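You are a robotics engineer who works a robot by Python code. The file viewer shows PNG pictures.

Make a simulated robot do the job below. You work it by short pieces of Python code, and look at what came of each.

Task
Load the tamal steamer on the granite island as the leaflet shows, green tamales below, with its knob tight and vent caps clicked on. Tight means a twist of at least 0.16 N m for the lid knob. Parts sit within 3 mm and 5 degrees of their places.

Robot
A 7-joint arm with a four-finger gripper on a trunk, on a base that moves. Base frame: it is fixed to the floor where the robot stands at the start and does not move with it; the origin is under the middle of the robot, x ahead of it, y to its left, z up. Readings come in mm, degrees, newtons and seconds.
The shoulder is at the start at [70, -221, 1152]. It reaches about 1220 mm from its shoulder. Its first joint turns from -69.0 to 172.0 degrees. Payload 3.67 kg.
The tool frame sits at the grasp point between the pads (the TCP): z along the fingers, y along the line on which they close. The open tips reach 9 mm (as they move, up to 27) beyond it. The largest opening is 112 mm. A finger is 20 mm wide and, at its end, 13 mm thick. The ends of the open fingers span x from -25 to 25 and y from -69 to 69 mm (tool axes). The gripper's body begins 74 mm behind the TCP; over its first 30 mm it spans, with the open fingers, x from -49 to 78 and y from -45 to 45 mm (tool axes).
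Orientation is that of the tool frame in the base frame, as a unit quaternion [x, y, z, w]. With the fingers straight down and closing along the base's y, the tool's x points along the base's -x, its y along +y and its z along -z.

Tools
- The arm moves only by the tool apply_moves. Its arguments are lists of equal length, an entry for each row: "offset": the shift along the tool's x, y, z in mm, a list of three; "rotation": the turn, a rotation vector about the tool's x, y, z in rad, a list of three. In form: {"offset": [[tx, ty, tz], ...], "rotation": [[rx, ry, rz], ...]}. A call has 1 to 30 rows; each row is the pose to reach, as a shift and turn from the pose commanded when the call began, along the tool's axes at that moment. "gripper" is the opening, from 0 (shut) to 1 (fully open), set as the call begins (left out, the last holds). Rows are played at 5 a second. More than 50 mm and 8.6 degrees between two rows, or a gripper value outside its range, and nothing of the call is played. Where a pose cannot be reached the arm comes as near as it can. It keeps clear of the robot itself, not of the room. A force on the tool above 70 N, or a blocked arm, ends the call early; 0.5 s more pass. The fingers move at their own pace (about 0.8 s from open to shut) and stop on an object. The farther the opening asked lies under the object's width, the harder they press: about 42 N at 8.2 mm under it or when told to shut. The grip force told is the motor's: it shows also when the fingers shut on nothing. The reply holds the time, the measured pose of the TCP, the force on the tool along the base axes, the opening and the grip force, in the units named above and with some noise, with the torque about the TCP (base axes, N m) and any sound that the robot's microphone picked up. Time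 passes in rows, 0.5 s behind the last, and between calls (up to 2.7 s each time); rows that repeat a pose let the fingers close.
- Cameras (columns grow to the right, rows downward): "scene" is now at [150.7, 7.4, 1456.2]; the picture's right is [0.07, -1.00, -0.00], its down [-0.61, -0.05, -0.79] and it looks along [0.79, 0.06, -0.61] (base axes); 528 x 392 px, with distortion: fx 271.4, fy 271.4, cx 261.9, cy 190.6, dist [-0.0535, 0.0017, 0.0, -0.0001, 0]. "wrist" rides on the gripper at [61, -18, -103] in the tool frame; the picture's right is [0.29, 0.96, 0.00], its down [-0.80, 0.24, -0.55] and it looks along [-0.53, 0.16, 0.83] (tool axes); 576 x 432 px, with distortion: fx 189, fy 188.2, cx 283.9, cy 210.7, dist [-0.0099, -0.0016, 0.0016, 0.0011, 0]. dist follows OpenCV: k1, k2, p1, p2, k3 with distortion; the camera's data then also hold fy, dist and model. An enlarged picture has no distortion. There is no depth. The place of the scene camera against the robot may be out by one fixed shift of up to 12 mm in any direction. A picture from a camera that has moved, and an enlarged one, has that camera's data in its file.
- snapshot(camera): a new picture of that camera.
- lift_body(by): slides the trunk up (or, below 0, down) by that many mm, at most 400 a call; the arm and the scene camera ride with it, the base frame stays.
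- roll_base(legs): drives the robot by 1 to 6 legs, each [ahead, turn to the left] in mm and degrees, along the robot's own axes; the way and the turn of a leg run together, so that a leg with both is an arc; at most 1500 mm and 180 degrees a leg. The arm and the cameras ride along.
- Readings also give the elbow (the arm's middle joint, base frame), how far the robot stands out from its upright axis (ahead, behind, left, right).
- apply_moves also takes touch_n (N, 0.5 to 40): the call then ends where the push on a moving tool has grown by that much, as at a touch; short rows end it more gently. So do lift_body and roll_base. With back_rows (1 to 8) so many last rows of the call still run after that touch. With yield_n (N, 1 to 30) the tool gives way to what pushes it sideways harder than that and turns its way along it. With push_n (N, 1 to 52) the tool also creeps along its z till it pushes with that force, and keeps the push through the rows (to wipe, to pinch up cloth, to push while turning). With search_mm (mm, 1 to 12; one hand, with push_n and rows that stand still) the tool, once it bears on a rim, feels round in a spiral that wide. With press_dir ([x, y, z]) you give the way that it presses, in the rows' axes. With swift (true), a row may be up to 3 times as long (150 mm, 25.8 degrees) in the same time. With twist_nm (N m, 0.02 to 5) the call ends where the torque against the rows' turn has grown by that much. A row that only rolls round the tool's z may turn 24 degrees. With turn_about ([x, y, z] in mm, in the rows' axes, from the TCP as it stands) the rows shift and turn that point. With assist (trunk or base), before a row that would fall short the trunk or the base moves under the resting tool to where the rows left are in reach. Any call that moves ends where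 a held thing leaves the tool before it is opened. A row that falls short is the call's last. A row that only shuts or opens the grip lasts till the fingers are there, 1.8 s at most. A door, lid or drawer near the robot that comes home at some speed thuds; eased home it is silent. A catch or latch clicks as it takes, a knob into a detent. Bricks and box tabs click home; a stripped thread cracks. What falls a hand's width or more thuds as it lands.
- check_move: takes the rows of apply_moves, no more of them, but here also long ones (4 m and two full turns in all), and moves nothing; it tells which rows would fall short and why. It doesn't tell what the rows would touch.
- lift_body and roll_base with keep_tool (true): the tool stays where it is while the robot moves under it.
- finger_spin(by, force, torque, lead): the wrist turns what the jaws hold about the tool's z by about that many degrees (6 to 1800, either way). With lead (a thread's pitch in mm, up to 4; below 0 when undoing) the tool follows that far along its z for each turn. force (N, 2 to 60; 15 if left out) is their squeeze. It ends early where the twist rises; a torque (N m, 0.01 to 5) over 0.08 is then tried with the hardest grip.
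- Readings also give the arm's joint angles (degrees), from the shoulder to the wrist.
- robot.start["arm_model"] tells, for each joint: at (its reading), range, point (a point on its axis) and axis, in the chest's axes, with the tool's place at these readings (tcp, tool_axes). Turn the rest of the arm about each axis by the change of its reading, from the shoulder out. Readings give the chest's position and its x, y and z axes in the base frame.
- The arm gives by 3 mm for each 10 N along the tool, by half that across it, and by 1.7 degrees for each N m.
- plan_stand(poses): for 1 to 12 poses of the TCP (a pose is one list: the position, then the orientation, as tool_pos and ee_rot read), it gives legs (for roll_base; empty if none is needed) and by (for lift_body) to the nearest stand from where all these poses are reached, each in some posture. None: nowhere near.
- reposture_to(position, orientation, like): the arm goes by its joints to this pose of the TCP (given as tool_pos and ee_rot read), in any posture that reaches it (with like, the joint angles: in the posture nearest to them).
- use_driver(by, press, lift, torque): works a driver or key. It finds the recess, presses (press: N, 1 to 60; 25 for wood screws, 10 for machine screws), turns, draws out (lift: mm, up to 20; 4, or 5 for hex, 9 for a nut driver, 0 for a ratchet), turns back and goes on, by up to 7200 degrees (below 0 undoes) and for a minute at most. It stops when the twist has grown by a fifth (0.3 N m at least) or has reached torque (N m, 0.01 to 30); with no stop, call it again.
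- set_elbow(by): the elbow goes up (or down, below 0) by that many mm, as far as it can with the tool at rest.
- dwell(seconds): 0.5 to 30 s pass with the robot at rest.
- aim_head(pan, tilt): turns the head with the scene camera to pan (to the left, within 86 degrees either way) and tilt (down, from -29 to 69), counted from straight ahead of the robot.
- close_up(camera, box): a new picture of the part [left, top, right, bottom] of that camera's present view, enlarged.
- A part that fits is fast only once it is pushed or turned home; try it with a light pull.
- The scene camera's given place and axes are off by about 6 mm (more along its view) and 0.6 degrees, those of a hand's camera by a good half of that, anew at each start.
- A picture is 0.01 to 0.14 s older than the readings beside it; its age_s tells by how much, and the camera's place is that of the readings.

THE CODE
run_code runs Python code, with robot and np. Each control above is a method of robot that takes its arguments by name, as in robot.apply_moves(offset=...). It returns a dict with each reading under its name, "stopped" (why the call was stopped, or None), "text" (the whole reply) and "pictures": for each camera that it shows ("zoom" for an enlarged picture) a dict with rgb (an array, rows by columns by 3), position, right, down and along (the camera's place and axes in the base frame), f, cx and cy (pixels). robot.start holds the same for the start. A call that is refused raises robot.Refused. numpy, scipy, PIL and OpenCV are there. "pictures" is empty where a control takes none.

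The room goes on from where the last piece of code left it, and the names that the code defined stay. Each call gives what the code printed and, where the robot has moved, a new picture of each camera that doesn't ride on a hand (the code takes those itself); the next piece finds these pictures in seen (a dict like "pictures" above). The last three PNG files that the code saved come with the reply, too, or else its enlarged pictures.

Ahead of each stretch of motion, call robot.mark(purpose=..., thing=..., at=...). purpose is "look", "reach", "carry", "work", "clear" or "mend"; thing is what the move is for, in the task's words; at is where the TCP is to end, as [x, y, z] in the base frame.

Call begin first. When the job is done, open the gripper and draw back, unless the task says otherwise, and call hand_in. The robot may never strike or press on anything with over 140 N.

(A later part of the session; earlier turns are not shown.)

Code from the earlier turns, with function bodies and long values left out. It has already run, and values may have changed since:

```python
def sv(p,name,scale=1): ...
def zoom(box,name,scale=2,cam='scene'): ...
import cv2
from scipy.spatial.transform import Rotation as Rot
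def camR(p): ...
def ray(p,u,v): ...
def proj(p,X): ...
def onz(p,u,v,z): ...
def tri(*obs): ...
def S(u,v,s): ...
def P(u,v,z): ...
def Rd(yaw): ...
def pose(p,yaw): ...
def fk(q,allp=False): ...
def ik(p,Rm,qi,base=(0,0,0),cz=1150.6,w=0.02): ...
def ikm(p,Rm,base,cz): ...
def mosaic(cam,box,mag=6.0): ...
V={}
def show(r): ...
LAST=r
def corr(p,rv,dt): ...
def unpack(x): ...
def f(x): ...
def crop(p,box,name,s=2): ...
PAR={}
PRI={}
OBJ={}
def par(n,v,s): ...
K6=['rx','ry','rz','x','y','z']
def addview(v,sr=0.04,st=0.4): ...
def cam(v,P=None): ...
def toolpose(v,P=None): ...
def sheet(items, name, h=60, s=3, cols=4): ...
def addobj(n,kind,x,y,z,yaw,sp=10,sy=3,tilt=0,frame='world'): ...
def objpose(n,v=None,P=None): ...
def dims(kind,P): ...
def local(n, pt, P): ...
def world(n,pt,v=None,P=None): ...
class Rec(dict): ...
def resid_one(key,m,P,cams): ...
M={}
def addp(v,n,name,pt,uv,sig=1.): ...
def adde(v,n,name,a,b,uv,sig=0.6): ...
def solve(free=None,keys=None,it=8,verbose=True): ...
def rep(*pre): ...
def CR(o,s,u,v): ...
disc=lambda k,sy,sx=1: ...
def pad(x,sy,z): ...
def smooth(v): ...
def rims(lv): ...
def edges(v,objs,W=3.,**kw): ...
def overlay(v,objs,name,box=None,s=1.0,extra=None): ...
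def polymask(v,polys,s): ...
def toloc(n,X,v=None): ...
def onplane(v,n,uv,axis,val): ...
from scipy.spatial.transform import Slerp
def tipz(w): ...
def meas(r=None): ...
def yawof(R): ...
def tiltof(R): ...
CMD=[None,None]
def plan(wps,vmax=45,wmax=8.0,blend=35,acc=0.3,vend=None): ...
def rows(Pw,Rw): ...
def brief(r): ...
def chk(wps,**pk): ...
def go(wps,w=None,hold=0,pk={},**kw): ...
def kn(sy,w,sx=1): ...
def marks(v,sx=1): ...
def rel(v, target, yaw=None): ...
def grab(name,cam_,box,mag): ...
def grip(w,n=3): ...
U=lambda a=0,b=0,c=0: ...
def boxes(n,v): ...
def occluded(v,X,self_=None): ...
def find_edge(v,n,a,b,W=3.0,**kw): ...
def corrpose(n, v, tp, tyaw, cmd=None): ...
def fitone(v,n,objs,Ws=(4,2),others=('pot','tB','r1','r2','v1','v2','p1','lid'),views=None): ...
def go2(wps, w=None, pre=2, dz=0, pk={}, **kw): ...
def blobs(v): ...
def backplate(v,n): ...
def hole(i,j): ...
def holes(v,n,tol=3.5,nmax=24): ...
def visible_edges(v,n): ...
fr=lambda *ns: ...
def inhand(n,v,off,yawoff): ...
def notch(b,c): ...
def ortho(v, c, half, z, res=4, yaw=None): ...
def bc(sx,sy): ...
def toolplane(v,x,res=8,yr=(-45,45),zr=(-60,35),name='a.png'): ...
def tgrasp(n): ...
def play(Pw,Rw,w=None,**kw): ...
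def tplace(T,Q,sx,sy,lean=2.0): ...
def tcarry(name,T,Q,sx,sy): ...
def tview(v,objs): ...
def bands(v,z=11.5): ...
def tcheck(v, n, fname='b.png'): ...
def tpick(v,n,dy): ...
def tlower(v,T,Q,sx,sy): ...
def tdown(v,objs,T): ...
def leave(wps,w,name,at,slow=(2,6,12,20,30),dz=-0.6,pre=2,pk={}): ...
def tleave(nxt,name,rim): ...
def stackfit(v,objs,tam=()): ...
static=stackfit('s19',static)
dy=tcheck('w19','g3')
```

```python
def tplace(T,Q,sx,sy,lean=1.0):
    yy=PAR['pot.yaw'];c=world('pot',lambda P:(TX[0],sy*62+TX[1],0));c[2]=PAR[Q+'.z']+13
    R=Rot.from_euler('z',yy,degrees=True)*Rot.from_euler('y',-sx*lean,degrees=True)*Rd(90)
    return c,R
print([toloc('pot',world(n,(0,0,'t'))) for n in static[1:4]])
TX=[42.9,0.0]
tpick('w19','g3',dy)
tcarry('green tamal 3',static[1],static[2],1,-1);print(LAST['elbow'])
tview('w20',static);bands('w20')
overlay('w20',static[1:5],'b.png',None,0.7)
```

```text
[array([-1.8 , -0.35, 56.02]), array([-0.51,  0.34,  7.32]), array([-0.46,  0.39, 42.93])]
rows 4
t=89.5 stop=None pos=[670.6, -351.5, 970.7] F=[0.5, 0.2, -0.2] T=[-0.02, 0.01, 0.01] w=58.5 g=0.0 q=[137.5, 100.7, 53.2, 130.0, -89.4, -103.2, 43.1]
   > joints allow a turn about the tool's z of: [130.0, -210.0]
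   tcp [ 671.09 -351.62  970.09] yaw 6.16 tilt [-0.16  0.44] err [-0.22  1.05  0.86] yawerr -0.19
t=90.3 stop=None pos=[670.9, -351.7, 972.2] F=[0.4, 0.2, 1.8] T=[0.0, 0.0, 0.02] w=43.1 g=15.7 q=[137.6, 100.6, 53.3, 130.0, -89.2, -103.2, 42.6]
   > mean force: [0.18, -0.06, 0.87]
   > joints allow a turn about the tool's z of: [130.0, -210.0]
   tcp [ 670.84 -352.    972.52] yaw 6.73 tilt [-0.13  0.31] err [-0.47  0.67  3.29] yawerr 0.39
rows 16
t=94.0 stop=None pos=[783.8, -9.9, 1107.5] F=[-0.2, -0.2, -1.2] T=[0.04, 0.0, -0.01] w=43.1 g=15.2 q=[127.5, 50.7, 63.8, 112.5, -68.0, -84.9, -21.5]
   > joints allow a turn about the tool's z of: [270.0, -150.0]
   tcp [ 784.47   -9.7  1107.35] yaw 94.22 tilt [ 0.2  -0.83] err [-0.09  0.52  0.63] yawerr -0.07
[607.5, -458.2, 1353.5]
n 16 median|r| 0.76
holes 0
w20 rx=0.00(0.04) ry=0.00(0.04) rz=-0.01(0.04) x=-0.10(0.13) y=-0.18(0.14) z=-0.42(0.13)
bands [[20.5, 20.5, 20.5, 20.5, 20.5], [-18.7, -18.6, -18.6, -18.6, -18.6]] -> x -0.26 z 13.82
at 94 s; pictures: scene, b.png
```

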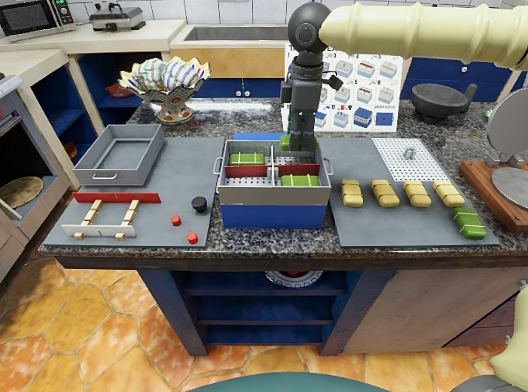

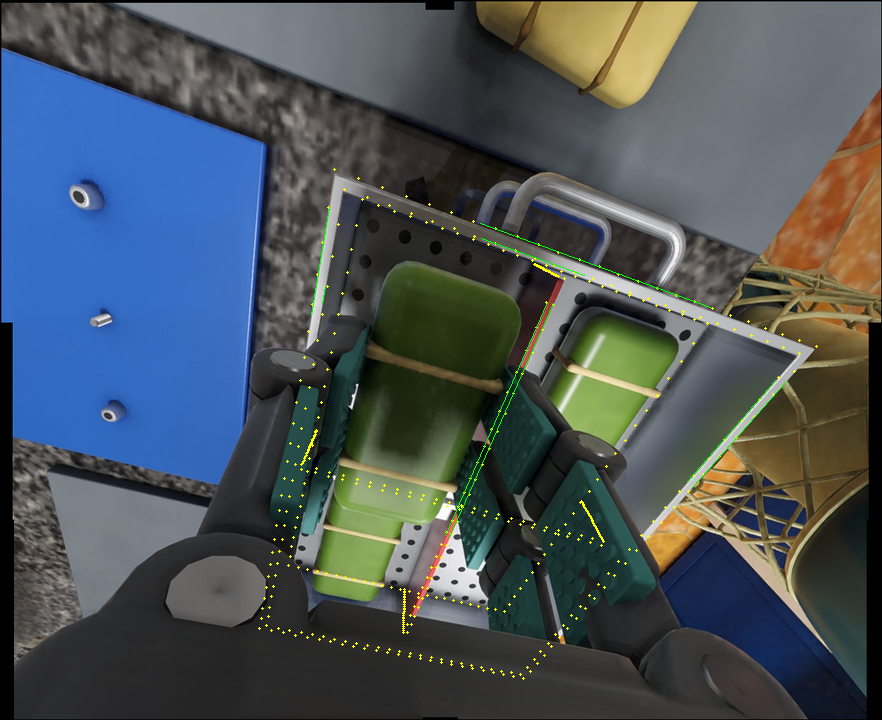

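```python
def refit(v,pts,objs,s=0.7):
    for k in list(M):
        if k[0]==v: M.pop(k)
    for o,pt,uv in pts: addp(v,o,'pt'+str(pt),pt,S(*uv,s),2)
    for k in 'xyz': PRI[v+'.'+k]=(0,0.8)
    solve(free=fr(v),keys=[k for k in M if k[0]==v],verbose=False)
    print('holes',holes(v,objs[2],2.5))
    for W in(3,2):
        edges(v,[objs[1],objs[3],objs[4],'lid'],W);solve(free=fr(v),keys=[k for k in M if k[0]==v],verbose=W==2)
    rep(v)
refit('w20',[(static[1],(1,-1,'t'),(335,176)),(static[1],(-1,-1,'t'),(814,349)),('lid',(-1,-1,'t'),(267,142))],static)
overlay('w20',static[1:2]+static[3:5]+['lid'],'b.png',None,1.0);print(toolpose('w20')[1])
```

```text
holes 0
n 24 median|r| 0.71
w20 rx=0.00(0.03) ry=0.03(0.03) rz=-0.01(0.03) x=-0.05(0.12) y=-0.76(0.14) z=-0.86(0.12)
[ 785.52  -10.55 1107.49]
at 94 s; pictures: b.png
```

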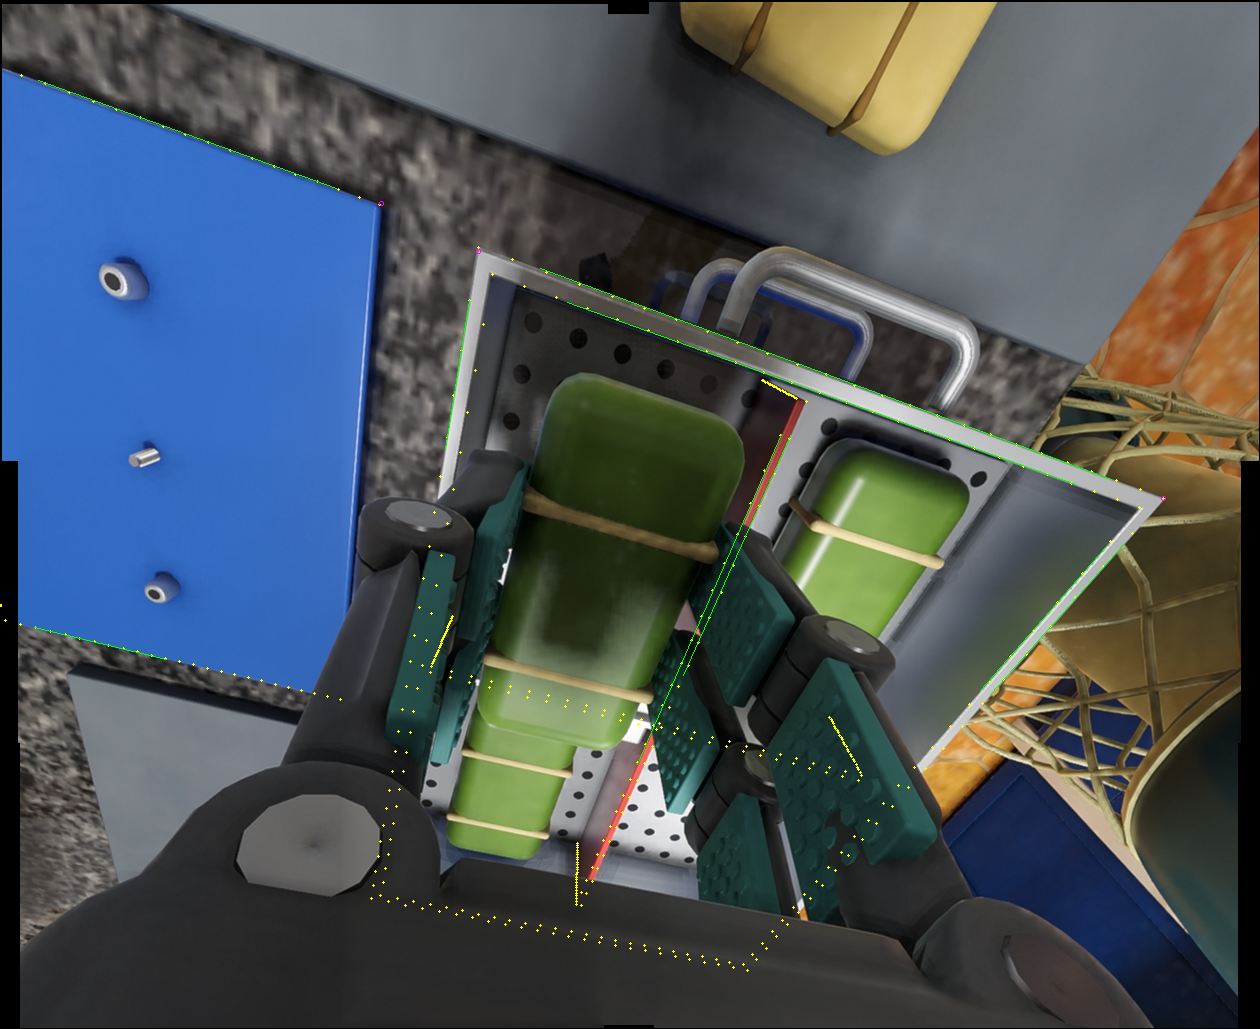

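```python
r=tlower('w20',static[1],static[2],1,-1)
grab('w21','wrist',[100,0,500,330],3);V['w21']['objs']=static
overlay('w21',static[1:2]+static[3:5]+['lid'],'b.png',None,0.8)
R_,t_=toolpose('w21');xc,zz=bands('w21');print('tamal in pot',toloc('pot',t_+R_@np.array([xc,0,zz+12.6])))
```

```text
bands [[20.5, 20.5, 20.5, 20.5, 20.5], [-18.7, -18.6, -18.6, -18.6, -18.6]] -> x -0.26 z 13.82
rows 13
t=97.2 stop=stopped in row 13: the force on the tool changed by as much as was asked; the commanded pose now lies on the row's line, as far along as the tool got pos=[783.6, -10.7, 1051.7] F=[-1.1, -0.3, -1.0] T=[-0.01, 0.01, 0.02] w=43.1 g=15.3 q=[124.5, 51.0, 61.9, 114.7, -72.2, -81.3, -19.9]
   > joints allow a turn about the tool's z of: [270.0, -150.0]
   > stopped in row 13: the force on the tool changed by as much as was asked; the commanded pose now lies on the row's line, as far along as the tool got
   tcp [ 783.74  -10.   1052.05] yaw 94.16 tilt [-0.26 -1.2 ] err [ 0.24 -0.37  5.54] yawerr -0.12
   commanded now [ 783.5    -9.63 1052.05]
height over planned seat 1.5
bands [[20.4, 20.4, 20.3, 20.4, 20.4], [-18.7, -18.7, -18.8, -18.8, -18.9]] -> x -0.28 z 13.61
tamal in pot [ 42.4  -60.92  22.28]
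at 97 s; pictures: scene, b.png
```

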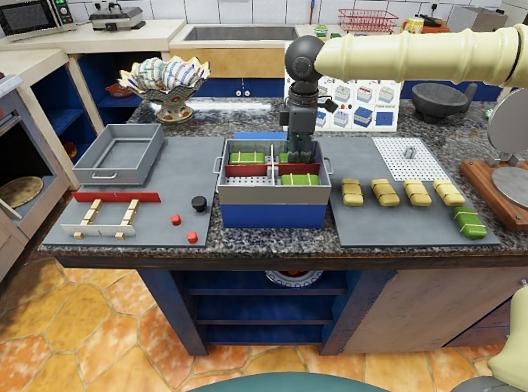

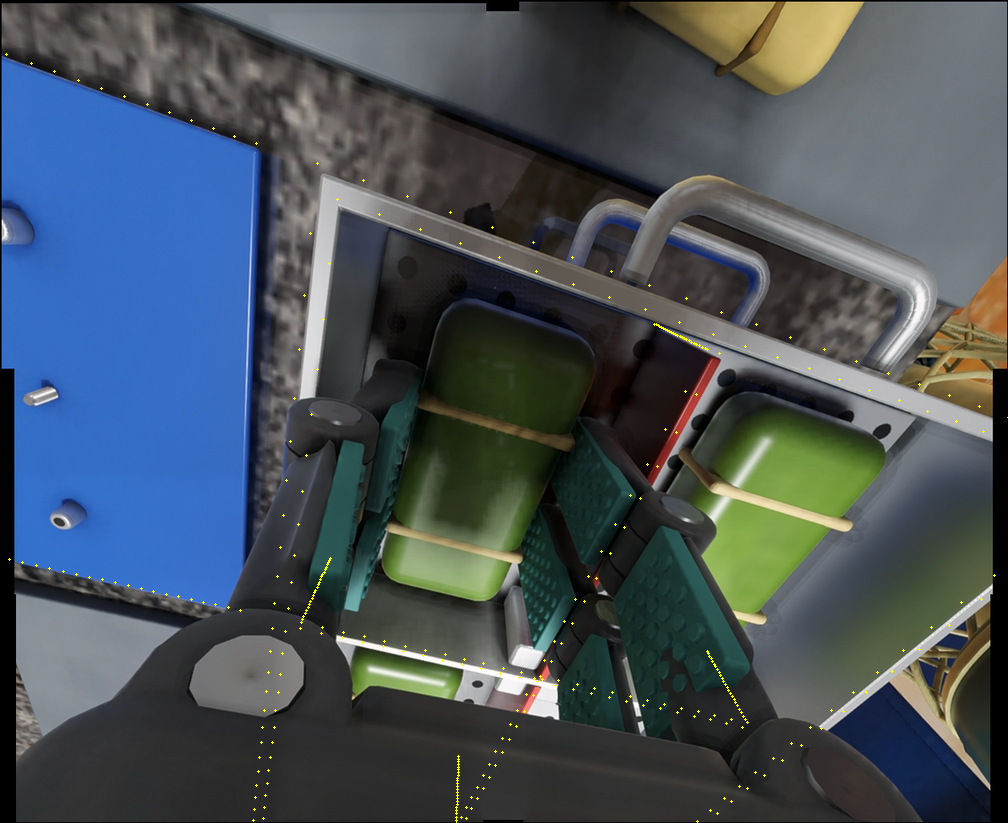

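```python
def tleave(nxt,name,rim):
    g,gy=tgrasp(nxt);p0=CMD[0].copy();R0=CMD[1];R=Rd(gy)
    mid=lambda f:Slerp([0,1],Rot.concatenate([R0,R]))(f)
    top=rim+50;d=g-p0;d[2]=0;d/=np.linalg.norm(d)
    return leave([(np.r_[p0[:2],top+6],R0,14),(np.r_[(g-d*12)[:2],top+2],mid(0.85),40),(g+[0,0,36],R)],LAST['width']+3.15,name,g,pk=dict(acc=0.35,vend=0.28))
tleave('g4','green tamal 4',1060)
static=stackfit('s22',static)
print([toloc('pot',world(n,(0,0,'t'))) for n in static[1:4]])
grab('w22','wrist',[180,60,420,280],3);dy=tcheck('w22','g4')
```

```text
rows 23
t=102.8 stop=None pos=[679.5, -442.7, 1005.3] F=[0.3, -0.1, -1.0] T=[0.03, 0.02, -0.02] w=46.4 g=1.4 q=[124.0, 104.7, 72.6, 123.9, -88.3, -107.5, 38.9]
   > joints allow a turn about the tool's z of: [130.0, -210.0]
   tcp [ 678.94 -443.64 1005.26] yaw -1.0 tilt [0.11 0.01] err [ 0.5  -0.99  0.26] yawerr 0.03
elbow [295.3, -691.3, 1083.9]
t1_s22 x=734.39(0.35) y=48.29(0.15) z=1059.92(0.10) yaw=4.36(0.07) rx=0.00(0.03) ry=0.01(0.03)
q1_s22 x=737.15(0.32) y=49.31(0.15) z=1011.22(0.10) yaw=4.28(0.09) rx=0.00(0.03) ry=0.00(0.03)
R1_s22 x=735.91(1.08) y=47.92(0.76) z=1046.84(0.10) yaw=5.21(1.70) rx=-0.00(0.03) ry=0.00(0.03)
W1_s22 x=736.47(1.97) y=49.46(0.22) z=1046.81(0.10) yaw=-85.81(0.11) rx=-0.00(0.03) ry=-0.00(0.03)
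[array([-3.18,  0.1 , 56.02]), array([-0.35,  0.9 ,  7.32]), array([-1.69, -0.39, 42.93])]
tie offsets along the tamal [[6.9, 6.9, 6.9, 6.9, 6.9], [-1.1, -5.7, -5.6, 6.4, 6.3]]
at 104 s; pictures: scene, a.png, b.png
```

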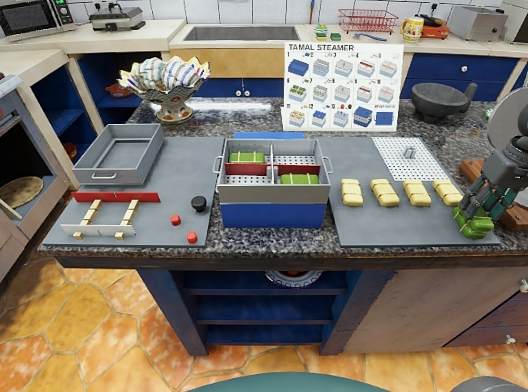

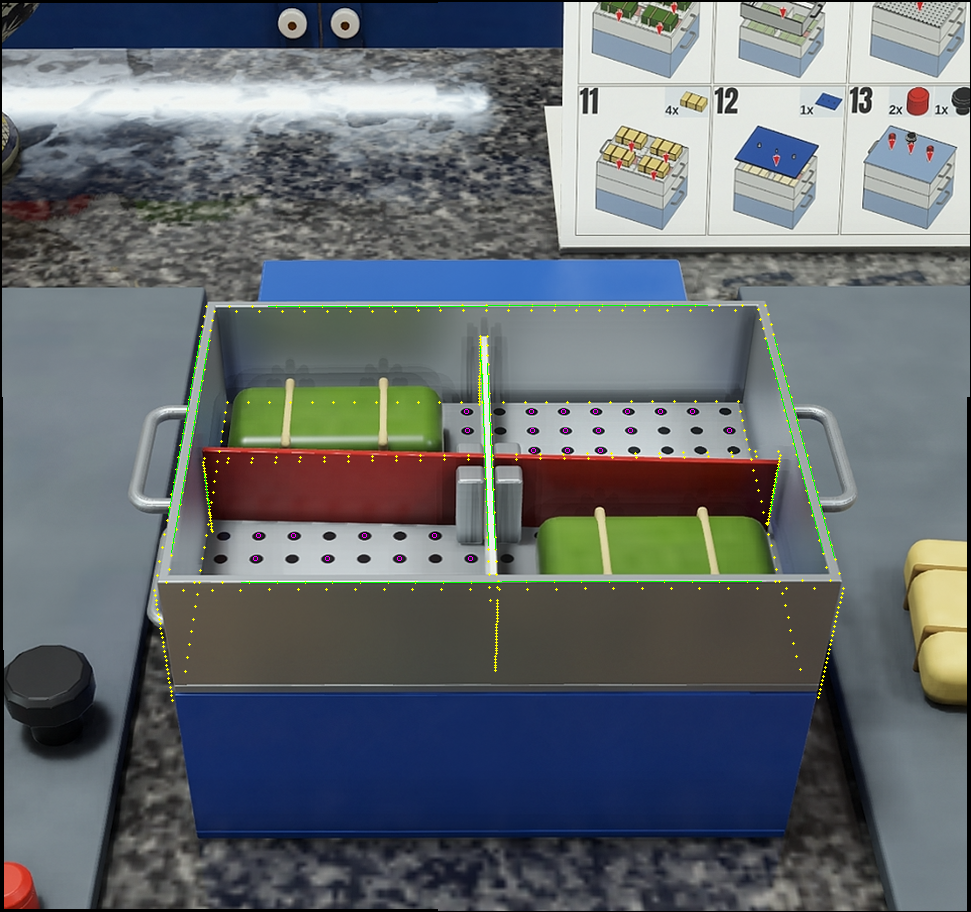

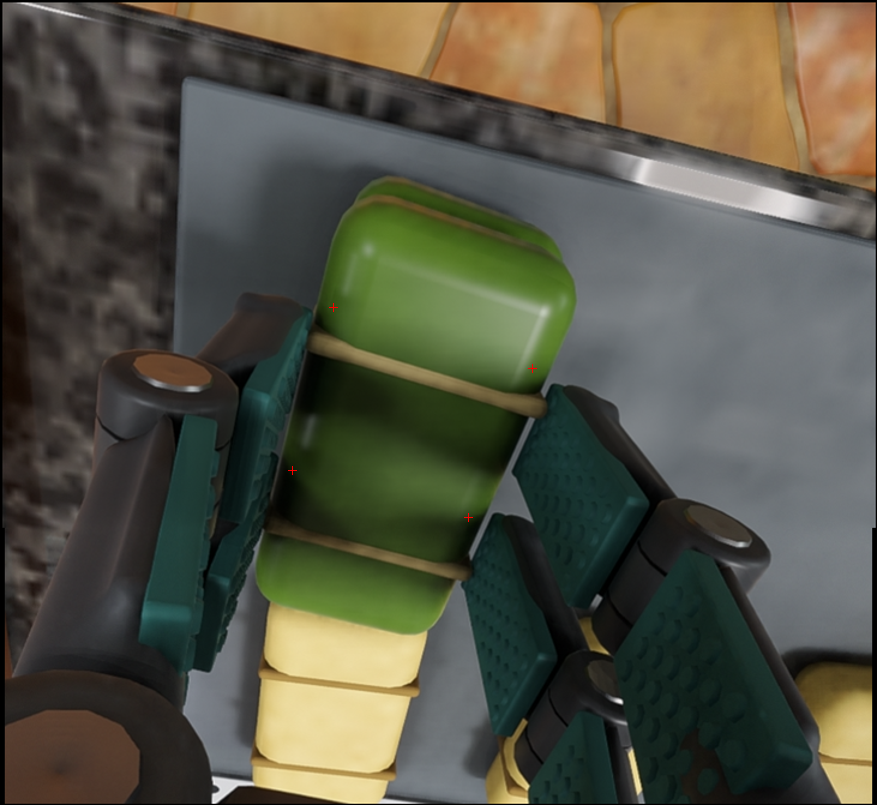

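```python
grab('s22b','scene',[430,150,528,250],6);sv(V['s22b'],'a.png',1.6)
for z in(14,18,22): bands('w22',z)
R_,t_=toolpose('w22');print(t_,LAST['text'])
```

```text
bands [[22.2, 22.2, 22.2, 22.2, 22.3], [-15.1, -15.2, -15.3, -15.2, -15.2]] -> x -0.11 z 21.64
bands [[21.0, 21.0, 21.0, 21.0, 21.0], [-17.7, -17.8, -17.8, -17.8, -17.8]] -> x -0.11 z 21.63
bands [[19.7, 19.7, 19.7, 19.7, 19.8], [-20.2, -20.3, -20.3, -20.3, -20.4]] -> x -0.12 z 21.65
[ 678.67 -445.75 1005.19] time_s: 102.8
tool_pos: [679.5, -442.7, 1005.3]
ee_rot: [0.008, 1.0, 0.001, 0.001]
force: [0.3, -0.1, -1.0]
torque: [0.03, 0.02, -0.02]
width: 46.4
grasp_force: 1.4
joint angles: [124.0, 104.7, 72.6, 123.9, -88.3, -107.5, 38.9]
elbow: [295.3, -691.3, 1083.9]
joints allow a turn about the tool's z of: [130.0, -210.0]
trunk travel left (down, up): [-596.0, 244.0]
robot x, y, heading: [80.3, 12.0, 17.0]
stands out: [494.0, 280.0, 300.0, 819.0]
chest position: [83.6, 6.9, 1148.9]
chest axes: [[0.9557, 0.2943, -0.0001], [-0.2943, 0.9557, 0.0056], [0.0018, -0.0053, 1.0]]
head pan, tilt: [-12.9, 43.1]
at 104 s; pictures: a.png
```

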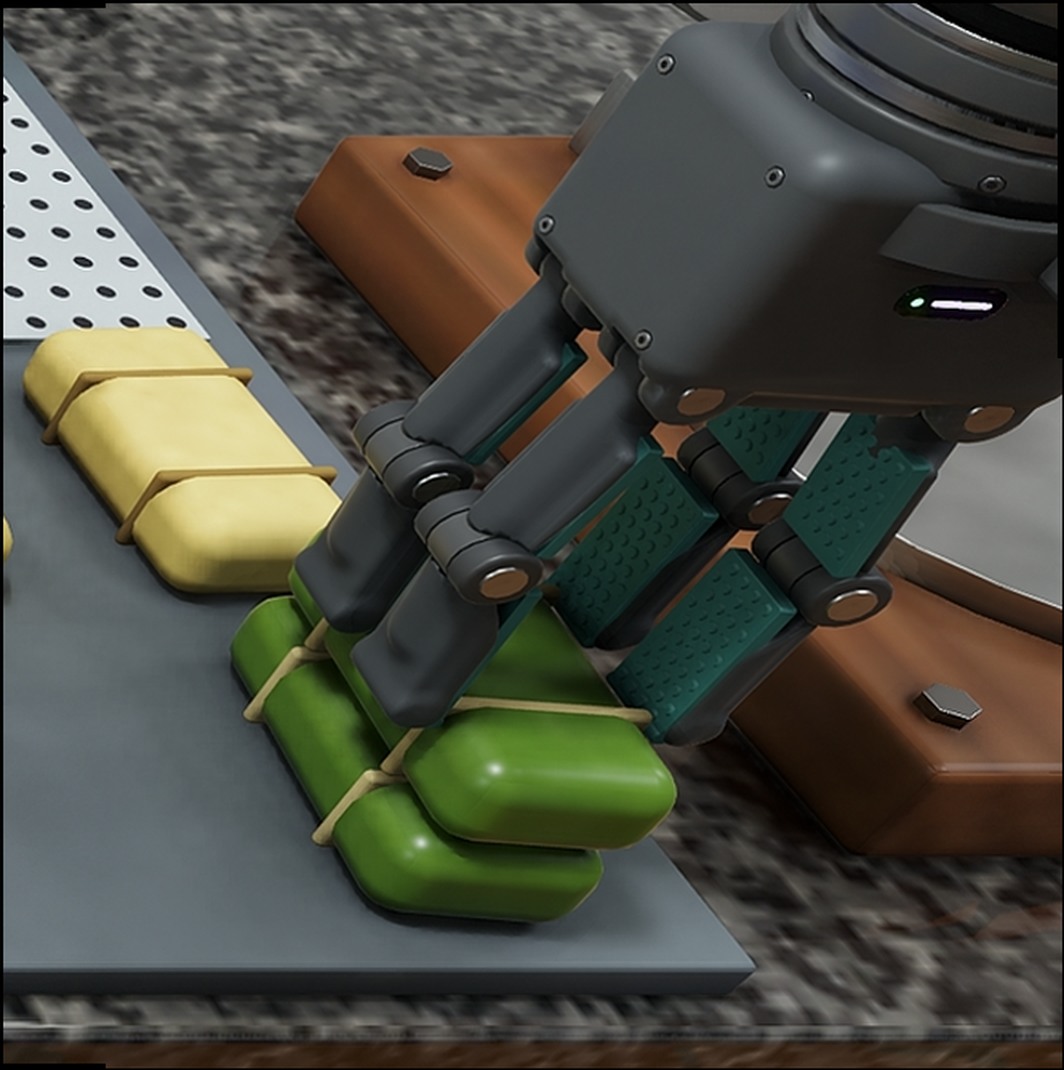

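```python
st19=['pot','t1_s19','q1_s19','R1_s19','W1_s19']+static[5:]
for k in list(M):
    if k[0]=='w21': M.pop(k)
for k in 'xyz': PRI['w21.'+k]=(0,1.2)
addp('w21','lid','c',(-1,-1,'t'),S(262,152,.8),2)
solve(free=fr('w21'),keys=[k for k in M if k[0]=='w21'],verbose=False)
addobj('tx','tier',*[PAR['t1_s19.'+k] for k in('x','y','z','yaw')],sp=2,sy=1);PRI['tx.z']=(1059.95,0.05)
addobj('Rx','red',*[PAR['R1_s19.'+k] for k in('x','y','z','yaw')],sp=0.5,sy=2);PRI['Rx.z']=(1046.85,0.05)
V['w21']['objs']=['pot','tx','q1_s19','Rx','W1_s19','lid']
addp('w21','tx','c',(1,-1,'t'),S(323,174,.8),2);addp('w21','Rx','c',(0,-1,'t'),S(714,358,.8),2)
solve(free=fr('w21','tx','Rx'),keys=[k for k in M if k[0]=='w21'],verbose=False)
for W in(4,2):
    edges('w21',['lid','tx','Rx','W1_s19'],W);solve(free=fr('w21','tx','Rx'),keys=[k for k in M if k[0]=='w21'])
rep('w21','tx','t1_s19','Rx','R1_s19');R_,t_=toolpose('w21');print('hand at tamal level in pot',toloc('pot',t_+R_@np.array([0,0,26])))
overlay('w21',['lid','tx','Rx','W1_s19'],'b.png',None,0.9)
# refit the stack in s22 from corner seeds
v='s22';T_,Q_,R__,W__=static[1:5]
for k in list(M):
    if k[0]==v: M.pop(k)
for pt,uv in[((-1,1,'t'),(159,581)),((-1,-1,'t'),(841,580)),((1,1,'t'),(207,302)),((1,-1,'t'),(765,302))]: addp(v,T_,str(pt),pt,uv,1.5)
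for pt,uv in[((1,1,'t'),(203,448)),((1,-1,'t'),(780,459))]: addp(v,R__,str(pt),pt,uv,1.5)
for k in K6: PAR[v+'.'+k]=0
solve(free=fr(T_,R__),keys=[k for k in M if k[0]==v],verbose=False)
holes(v,Q_,3)
for W in(2.5,2):
    edges(v,['pot','lid',T_,R__,W__],W);solve(free=fr(v,T_,Q_,R__,W__),keys=[k for k in M if k[0]==v])
rep(T_,Q_,R__);print([toloc('pot',world(n,(0,0,'t'))) for n in static[1:4]]);overlay(v,['pot',T_,R__],'a.png',None,1)
```

```text
n 24 median|r| 1.04
n 24 median|r| 1.2
w21 rx=0.01(0.04) ry=-0.01(0.04) rz=-0.01(0.04) x=-1.24(0.46) y=-0.65(0.23) z=-1.39(0.14)
tx x=736.91(0.47) y=48.23(0.19) z=1059.95(0.05) yaw=3.95(0.06)
t1_s19 x=735.80(0.32) y=47.95(0.16) z=1059.93(0.10) yaw=4.02(0.07) rx=0.00(0.03) ry=0.01(0.03)
Rx x=737.09(0.45) y=48.64(0.20) z=1046.85(0.05) yaw=6.04(0.33)
R1_s19 x=737.08(0.36) y=48.79(0.24) z=1046.84(0.10) yaw=6.16(0.14) rx=-0.00(0.03) ry=0.00(0.03)
hand at tamal level in pot [ 43.97 -62.11  23.32]
n 100 median|r| 0.17
n 102 median|r| 0.2
t1_s22 x=737.98(0.24) y=48.61(0.15) z=1059.91(0.09) yaw=4.37(0.06) rx=0.01(0.03) ry=0.01(0.03)
q1_s22 x=736.81(0.24) y=49.36(0.15) z=1011.22(0.10) yaw=4.32(0.08) rx=0.00(0.03) ry=0.00(0.03)
R1_s22 x=736.78(0.28) y=49.28(0.23) z=1046.85(0.10) yaw=2.09(0.13) rx=0.00(0.03) ry=0.00(0.03)
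[array([ 0.43,  0.15, 56.01]), array([-0.68,  0.98,  7.32]), array([-0.72,  0.9 , 42.95])]
at 104 s; pictures: b.png, a.png
```

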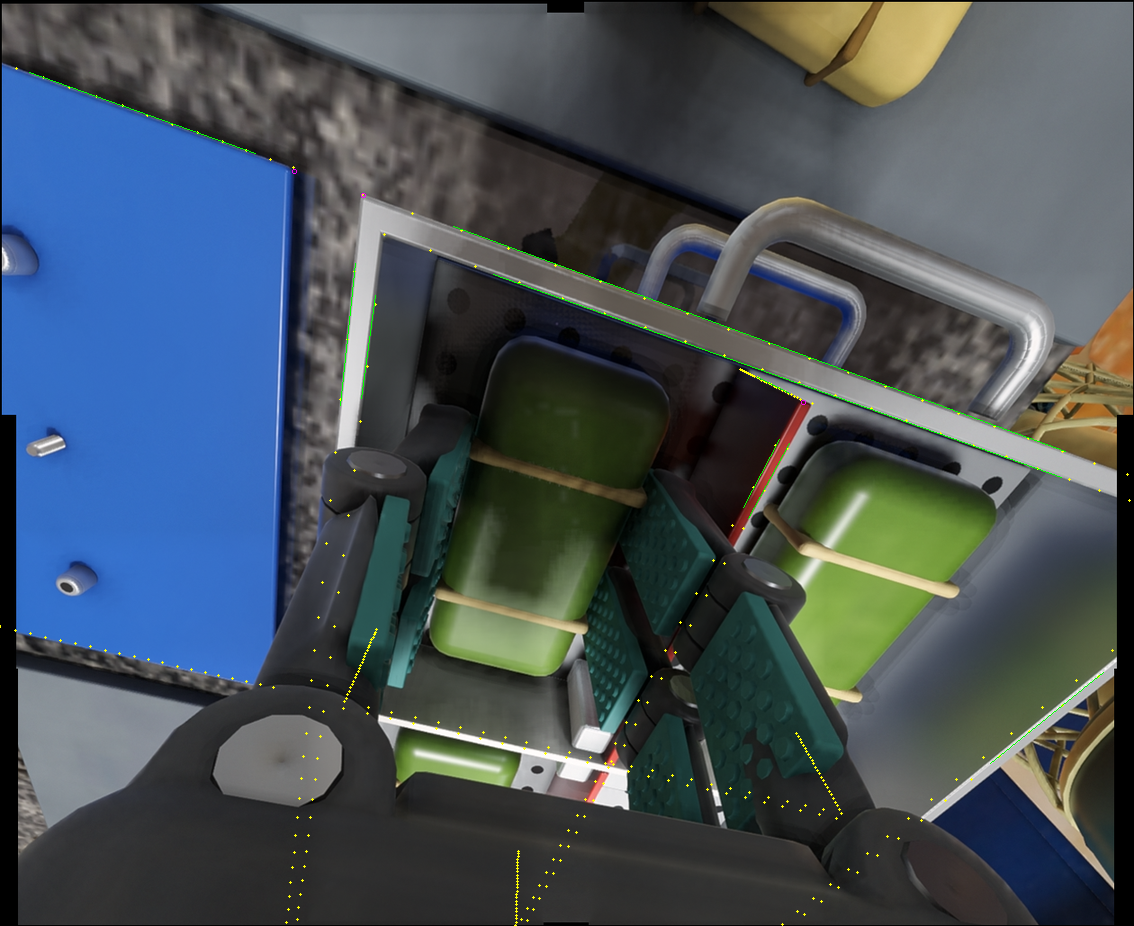

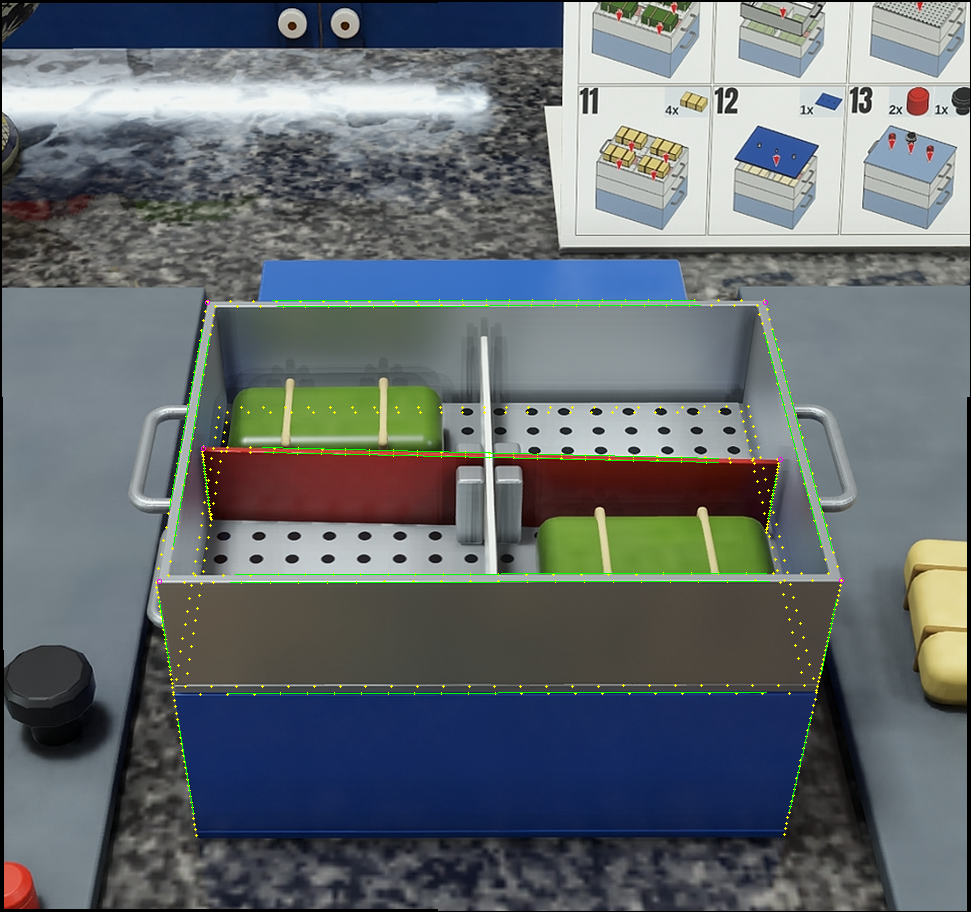

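```python
robot.mark(purpose='mend',thing='green tamal 3',at=(CMD[0]+[0,0,-9]).tolist())
p=CMD[0]+[0,0,-8.8]
play(np.array([CMD[0],(CMD[0]+p)/2,p]),Rot.concatenate([CMD[1]]*3),53)
r=grip(39.5,2);assert 41<r['width']<45 and r['grasp_force']>8
grab('w23','wrist',[180,60,420,280],3);bands('w23');sv(V['w23'],'b.png',1)
```

```text
t=104.9 stop=None pos=[678.5, -443.2, 995.9] F=[0.4, 0.1, 0.2] T=[0.01, 0.02, 0.01] w=53.2 g=0.0 q=[123.5, 105.1, 71.8, 123.7, -89.3, -106.7, 38.0]
   > joints allow a turn about the tool's z of: [130.0, -210.0]
   tcp [ 678.64 -443.85  997.13] yaw -0.92 tilt [-0.23 -0.12] err [-0.3  -0.21  0.67] yawerr 0.09
t=105.6 stop=None pos=[678.7, -442.9, 995.7] F=[-0.1, -0.5, 1.6] T=[-0.03, 0.05, 0.02] w=42.8 g=14.5 q=[123.5, 105.1, 71.8, 123.6, -89.3, -106.6, 38.0]
   > mean force: [-0.15, -0.48, 0.71]
   > joints allow a turn about the tool's z of: [130.0, -210.0]
   tcp [ 678.86 -443.57  996.91] yaw -0.9 tilt [-0.21 -0.08] err [-0.08  0.07  0.45] yawerr 0.11
bands [[20.6, 20.6, 20.6, 20.7, 20.7], [-18.4, -18.4, -18.5, -18.5, -18.5]] -> x -0.14 z 13.96
at 106 s; pictures: scene, b.png
```

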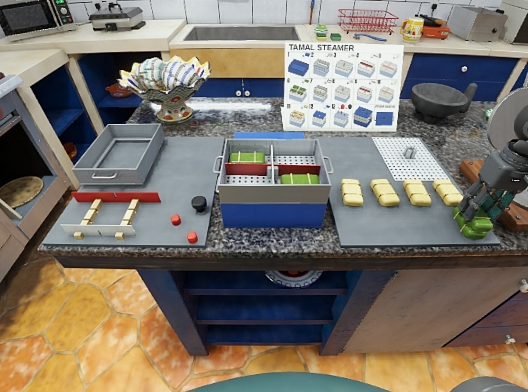

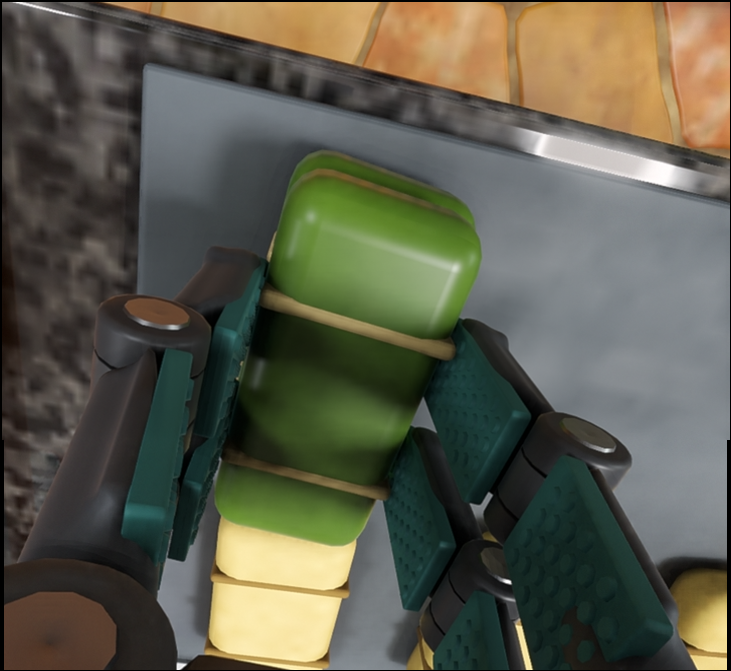

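```python
import itertools
def edgepts(v,objs,n=40):
    out=[];c=cam(v);H_,W_=V[v]['rgb'].shape[:2]
    for o in objs:
        for a,b in visible_edges(v,o):
            A,B=local(o,a,PAR),local(o,b,PAR);k=max(5,int(np.linalg.norm(B-A)/4));L=A+np.linspace(0.04,0.96,k)[:,None]*(B-A)
            R,t=objpose(o,v);X=L@R.T+t;ok=((X-c['position'])@c['along'])>15
            if not ok.any(): continue
            L=L[ok];X=X[ok];uv=proj(c,X);d=proj(c,X+R@(B-A)/np.linalg.norm(B-A))-uv;d/=np.linalg.norm(d,axis=1)[:,None]
            ok=(uv[:,0]>25)&(uv[:,0]<W_-25)&(uv[:,1]>25)&(uv[:,1]<H_-25)&~occluded(v,X,o)
            if ok.sum()>2: out.append((o,L[ok],np.c_[-d[ok,1],d[ok,0]]))
    return out
def coarse(v,objs,grid):
    im=cv2.GaussianBlur(V[v]['rgb'].astype(np.float32),(0,0),1.3);gx=cv2.Sobel(im,cv2.CV_32F,1,0)/8;gy=cv2.Sobel(im,cv2.CV_32F,0,1)/8
    E=edgepts(v,objs);names=list(grid);base=[PAR[k] for k in names];best=(-1,None)
    if not E: return
    N=np.concatenate([e[2] for e in E]);H_,W_=im.shape[:2]
    Ls={o:np.concatenate([e[1] for e in E if e[0]==o]) for o in dict.fromkeys(e[0] for e in E)}
    for d in itertools.product(*grid.values()):
        for k,b,x in zip(names,base,d): PAR[k]=b+x
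        X=[]
        for o,L in Ls.items(): R,t=objpose(o,v);X.append(L@R.T+t)
        uv=np.round(proj(cam(v),np.concatenate(X))).astype(int);u=np.clip(uv[:,0],0,W_-1);w=np.clip(uv[:,1],0,H_-1)
        s=np.sqrt(np.linalg.norm(gx[w,u]*N[:,:1]+gy[w,u]*N[:,1:],axis=1)).sum()
        if s>best[0]: best=(s,d)
    for k,b,x in zip(names,base,best[1]): PAR[k]=b+x
    return np.array(best[1])
def locate(v,objs,use,plate=None):
    V[v]['objs']=objs
    for k in 'xyz': PRI[v+'.'+k]=(0,0.8)
    g=np.arange(-2.4,2.41,0.4);coarse(v,use,{v+'.x':g,v+'.y':g,v+'.z':g})
    n=holes(v,plate,2.5) if plate else 0
    for W in(3,2):
        edges(v,use,W);solve(free=fr(v),keys=[k for k in M if k[0]==v],verbose=W==2)
    print('holes',n);rep(v)
def tview(v,objs):
    grab(v,'wrist',[100,0,500,330],3);locate(v,objs,[objs[1],objs[3],objs[4],'lid'],objs[2])
def stackfit(v,objs,box=[190,90,350,240]):
    grab(v,'scene',box,6);new=[]
    for o in objs[1:5]:
        n=o[:2]+'_'+v;new.append(n);addobj(n,OBJ[o]['kind'],*[PAR[o+'.'+k] for k in('x','y','z','yaw')],sp=2,sy=2);PRI[n+'.z']=(PAR[o+'.z'],0.1)
    V[v]['objs']=[objs[0]]+new+objs[5:]
    edges(v,['pot','lid'],3);solve(free=fr(v),keys=[k for k in M if k[0]==v],verbose=False)
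    g=np.arange(-3.5,3.6,0.5);coarse(v,[new[0]],{new[0]+'.x':g,new[0]+'.y':g[2:-2],new[0]+'.yaw':np.arange(-.8,.81,.2)})
    coarse(v,[new[2]],{new[2]+'.x':g[2:-2],new[2]+'.yaw':np.arange(-5,5.1,.25)})
    holes(v,new[1],3.5)
    for W in(2.5,2):
        edges(v,['pot','lid',new[0],new[2],new[3]],W)
        solve(free=fr(v,*new),keys=[k for k in M if k[0]==v],verbose=False)
    for n in new: print(n,'in pot frame',toloc('pot',world(n,(0,0,'t'))),'yaw',round((PAR[n+'.yaw']-PAR['pot.yaw']+45)%90-45,2))
    overlay(v,new[:1]+new[2:],'a.png',None,1.0);return V[v]['objs']
_mark=robot.mark
def tcarry(name,T,Q,sx,sy,purpose='carry'):
    c,R=tplace(T,Q,sx,sy);p=c+R.apply([0,0,-25.5]);p0=CMD[0].copy();R0=CMD[1]
    robot.mark(purpose=purpose,thing=name,at=p.tolist())
    hz=p[2]+58;up=hz+8-p0[2]
    mid=lambda f:Slerp([0,1],Rot.concatenate([R0,R]))(f)
    d=p-p0;d[2]=0;d/=np.linalg.norm(d)
    return go([(p0+[0,0,40],R0,15),(p0+[0,0,up]+d*10,mid(0.25),35),(p+[0,0,70]-d*22,mid(0.9),18),(p+[0,0,58],R)],pk=dict(vmax=42,acc=0.28))
TX=[43.9,0.5]
tcarry('green tamal 3',static[1],static[2],1,-1,'mend')
tview('w24',static);bands('w24');overlay('w24',static[1:2]+static[3:5]+['lid'],'b.png',None,0.7)
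```

```text
rows 18
t=109.6 stop=None pos=[784.8, -7.6, 1106.7] F=[0.3, 0.2, -0.4] T=[0.02, -0.01, -0.01] w=42.8 g=14.5 q=[115.4, 52.8, 79.6, 112.4, -73.3, -93.4, -18.6]
   > joints allow a turn about the tool's z of: [190.0, -150.0]
   tcp [ 785.24   -7.44 1107.  ] yaw 94.46 tilt [-0.18 -1.1 ] err [-0.26  2.21 -0.72] yawerr 0.17
n 22 median|r| 0.88
holes 0
w24 rx=0.01(0.04) ry=-0.01(0.03) rz=0.00(0.03) x=0.47(0.13) y=0.04(0.14) z=0.31(0.12)
bands [[20.7, 20.7, 20.7, 20.7, 20.7], [-18.3, -18.3, -18.4, -18.3, -18.4]] -> x -0.14 z 14.07
at 110 s; pictures: scene, b.png
```

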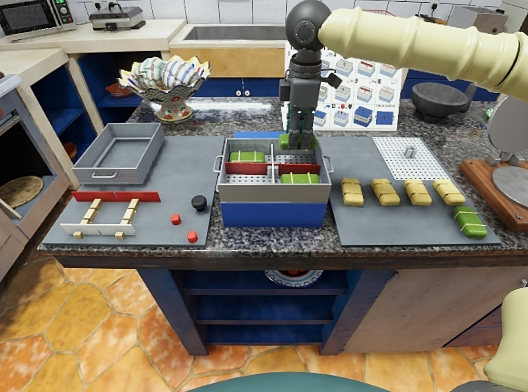

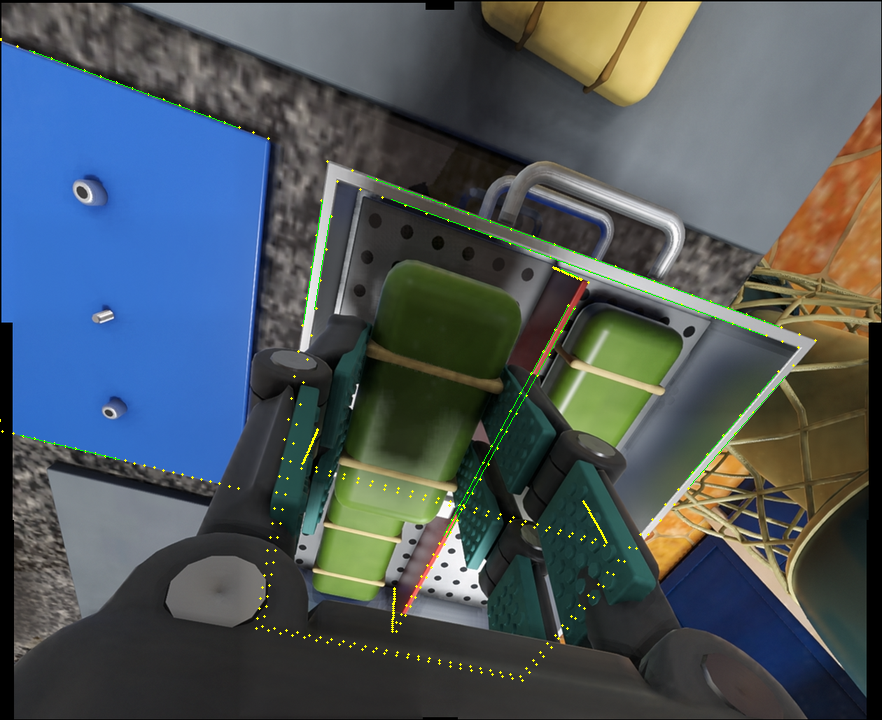

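```python
r=tlower('w24',static[1],static[2],1,-1)
p=CMD[0]+[0,0,-0.6];play(np.array([p,p]),Rot.concatenate([CMD[1]]*2),48.5)
tview('w25',static);R_,t_=toolpose('w25');xc,zz=bands('w25');print('hand at tamal level in pot',toloc('pot',t_+R_@np.array([xc,0,zz+12.6])))
overlay('w25',static[1:2]+static[3:5]+['lid'],'b.png',None,0.9)
static=stackfit('s25',static)
```

```text
bands [[20.7, 20.7, 20.7, 20.7, 20.7], [-18.3, -18.3, -18.4, -18.3, -18.4]] -> x -0.14 z 14.07
rows 13
t=112.8 stop=stopped in row 13: the force on the tool changed by as much as was asked; the commanded pose now lies on the row's line, as far along as the tool got pos=[785.7, -11.2, 1050.5] F=[1.0, 0.3, 0.4] T=[-0.01, 0.01, 0.01] w=42.8 g=14.2 q=[111.8, 54.1, 77.5, 114.6, -77.3, -89.0, -18.2]
   > joints allow a turn about the tool's z of: [190.0, -150.0]
   > stopped in row 13: the force on the tool changed by as much as was asked; the commanded pose now lies on the row's line, as far along as the tool got
   tcp [ 785.66  -10.65 1051.06] yaw 94.33 tilt [ 0.39 -1.05] err [ 0.14 -0.69  4.22] yawerr 0.1
   commanded now [ 785.52   -9.97 1051.08]
height over planned seat 0.2
t=113.7 stop=None pos=[785.3, -11.4, 1050.2] F=[-0.3, 0.3, -0.2] T=[-0.02, -0.03, -0.01] w=48.7 g=0.1 q=[111.8, 54.2, 77.4, 114.6, -77.3, -89.0, -18.2]
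   > joints allow a turn about the tool's z of: [190.0, -150.0]
   tcp [ 785.29  -10.84 1050.77] yaw 94.34 tilt [ 0.4  -1.03] err [-0.24 -0.87  0.3 ] yawerr 0.1
n 18 median|r| 1.22
holes 0
w25 rx=-0.05(0.03) ry=0.02(0.03) rz=-0.05(0.03) x=1.21(0.09) y=-0.02(0.10) z=0.27(0.08)
bands [[20.5, 20.4, 20.5, 20.4, 20.5], [-18.5, -18.5, -18.5, -18.6, -18.6]] -> x -0.4 z 14.16
hand at tamal level in pot [ 42.41 -61.67  20.49]
t1_s25 in pot frame [ 1.66  0.14 56.02] yaw 0.38
q1_s25 in pot frame [0.55 1.08 7.32] yaw 0.36
R1_s25 in pot frame [ 0.54  1.02 42.96] yaw -1.92
W1_s25 in pot frame [-1.16  1.2  42.91] yaw 0.23
at 114 s; pictures: scene, b.png, a.png
```

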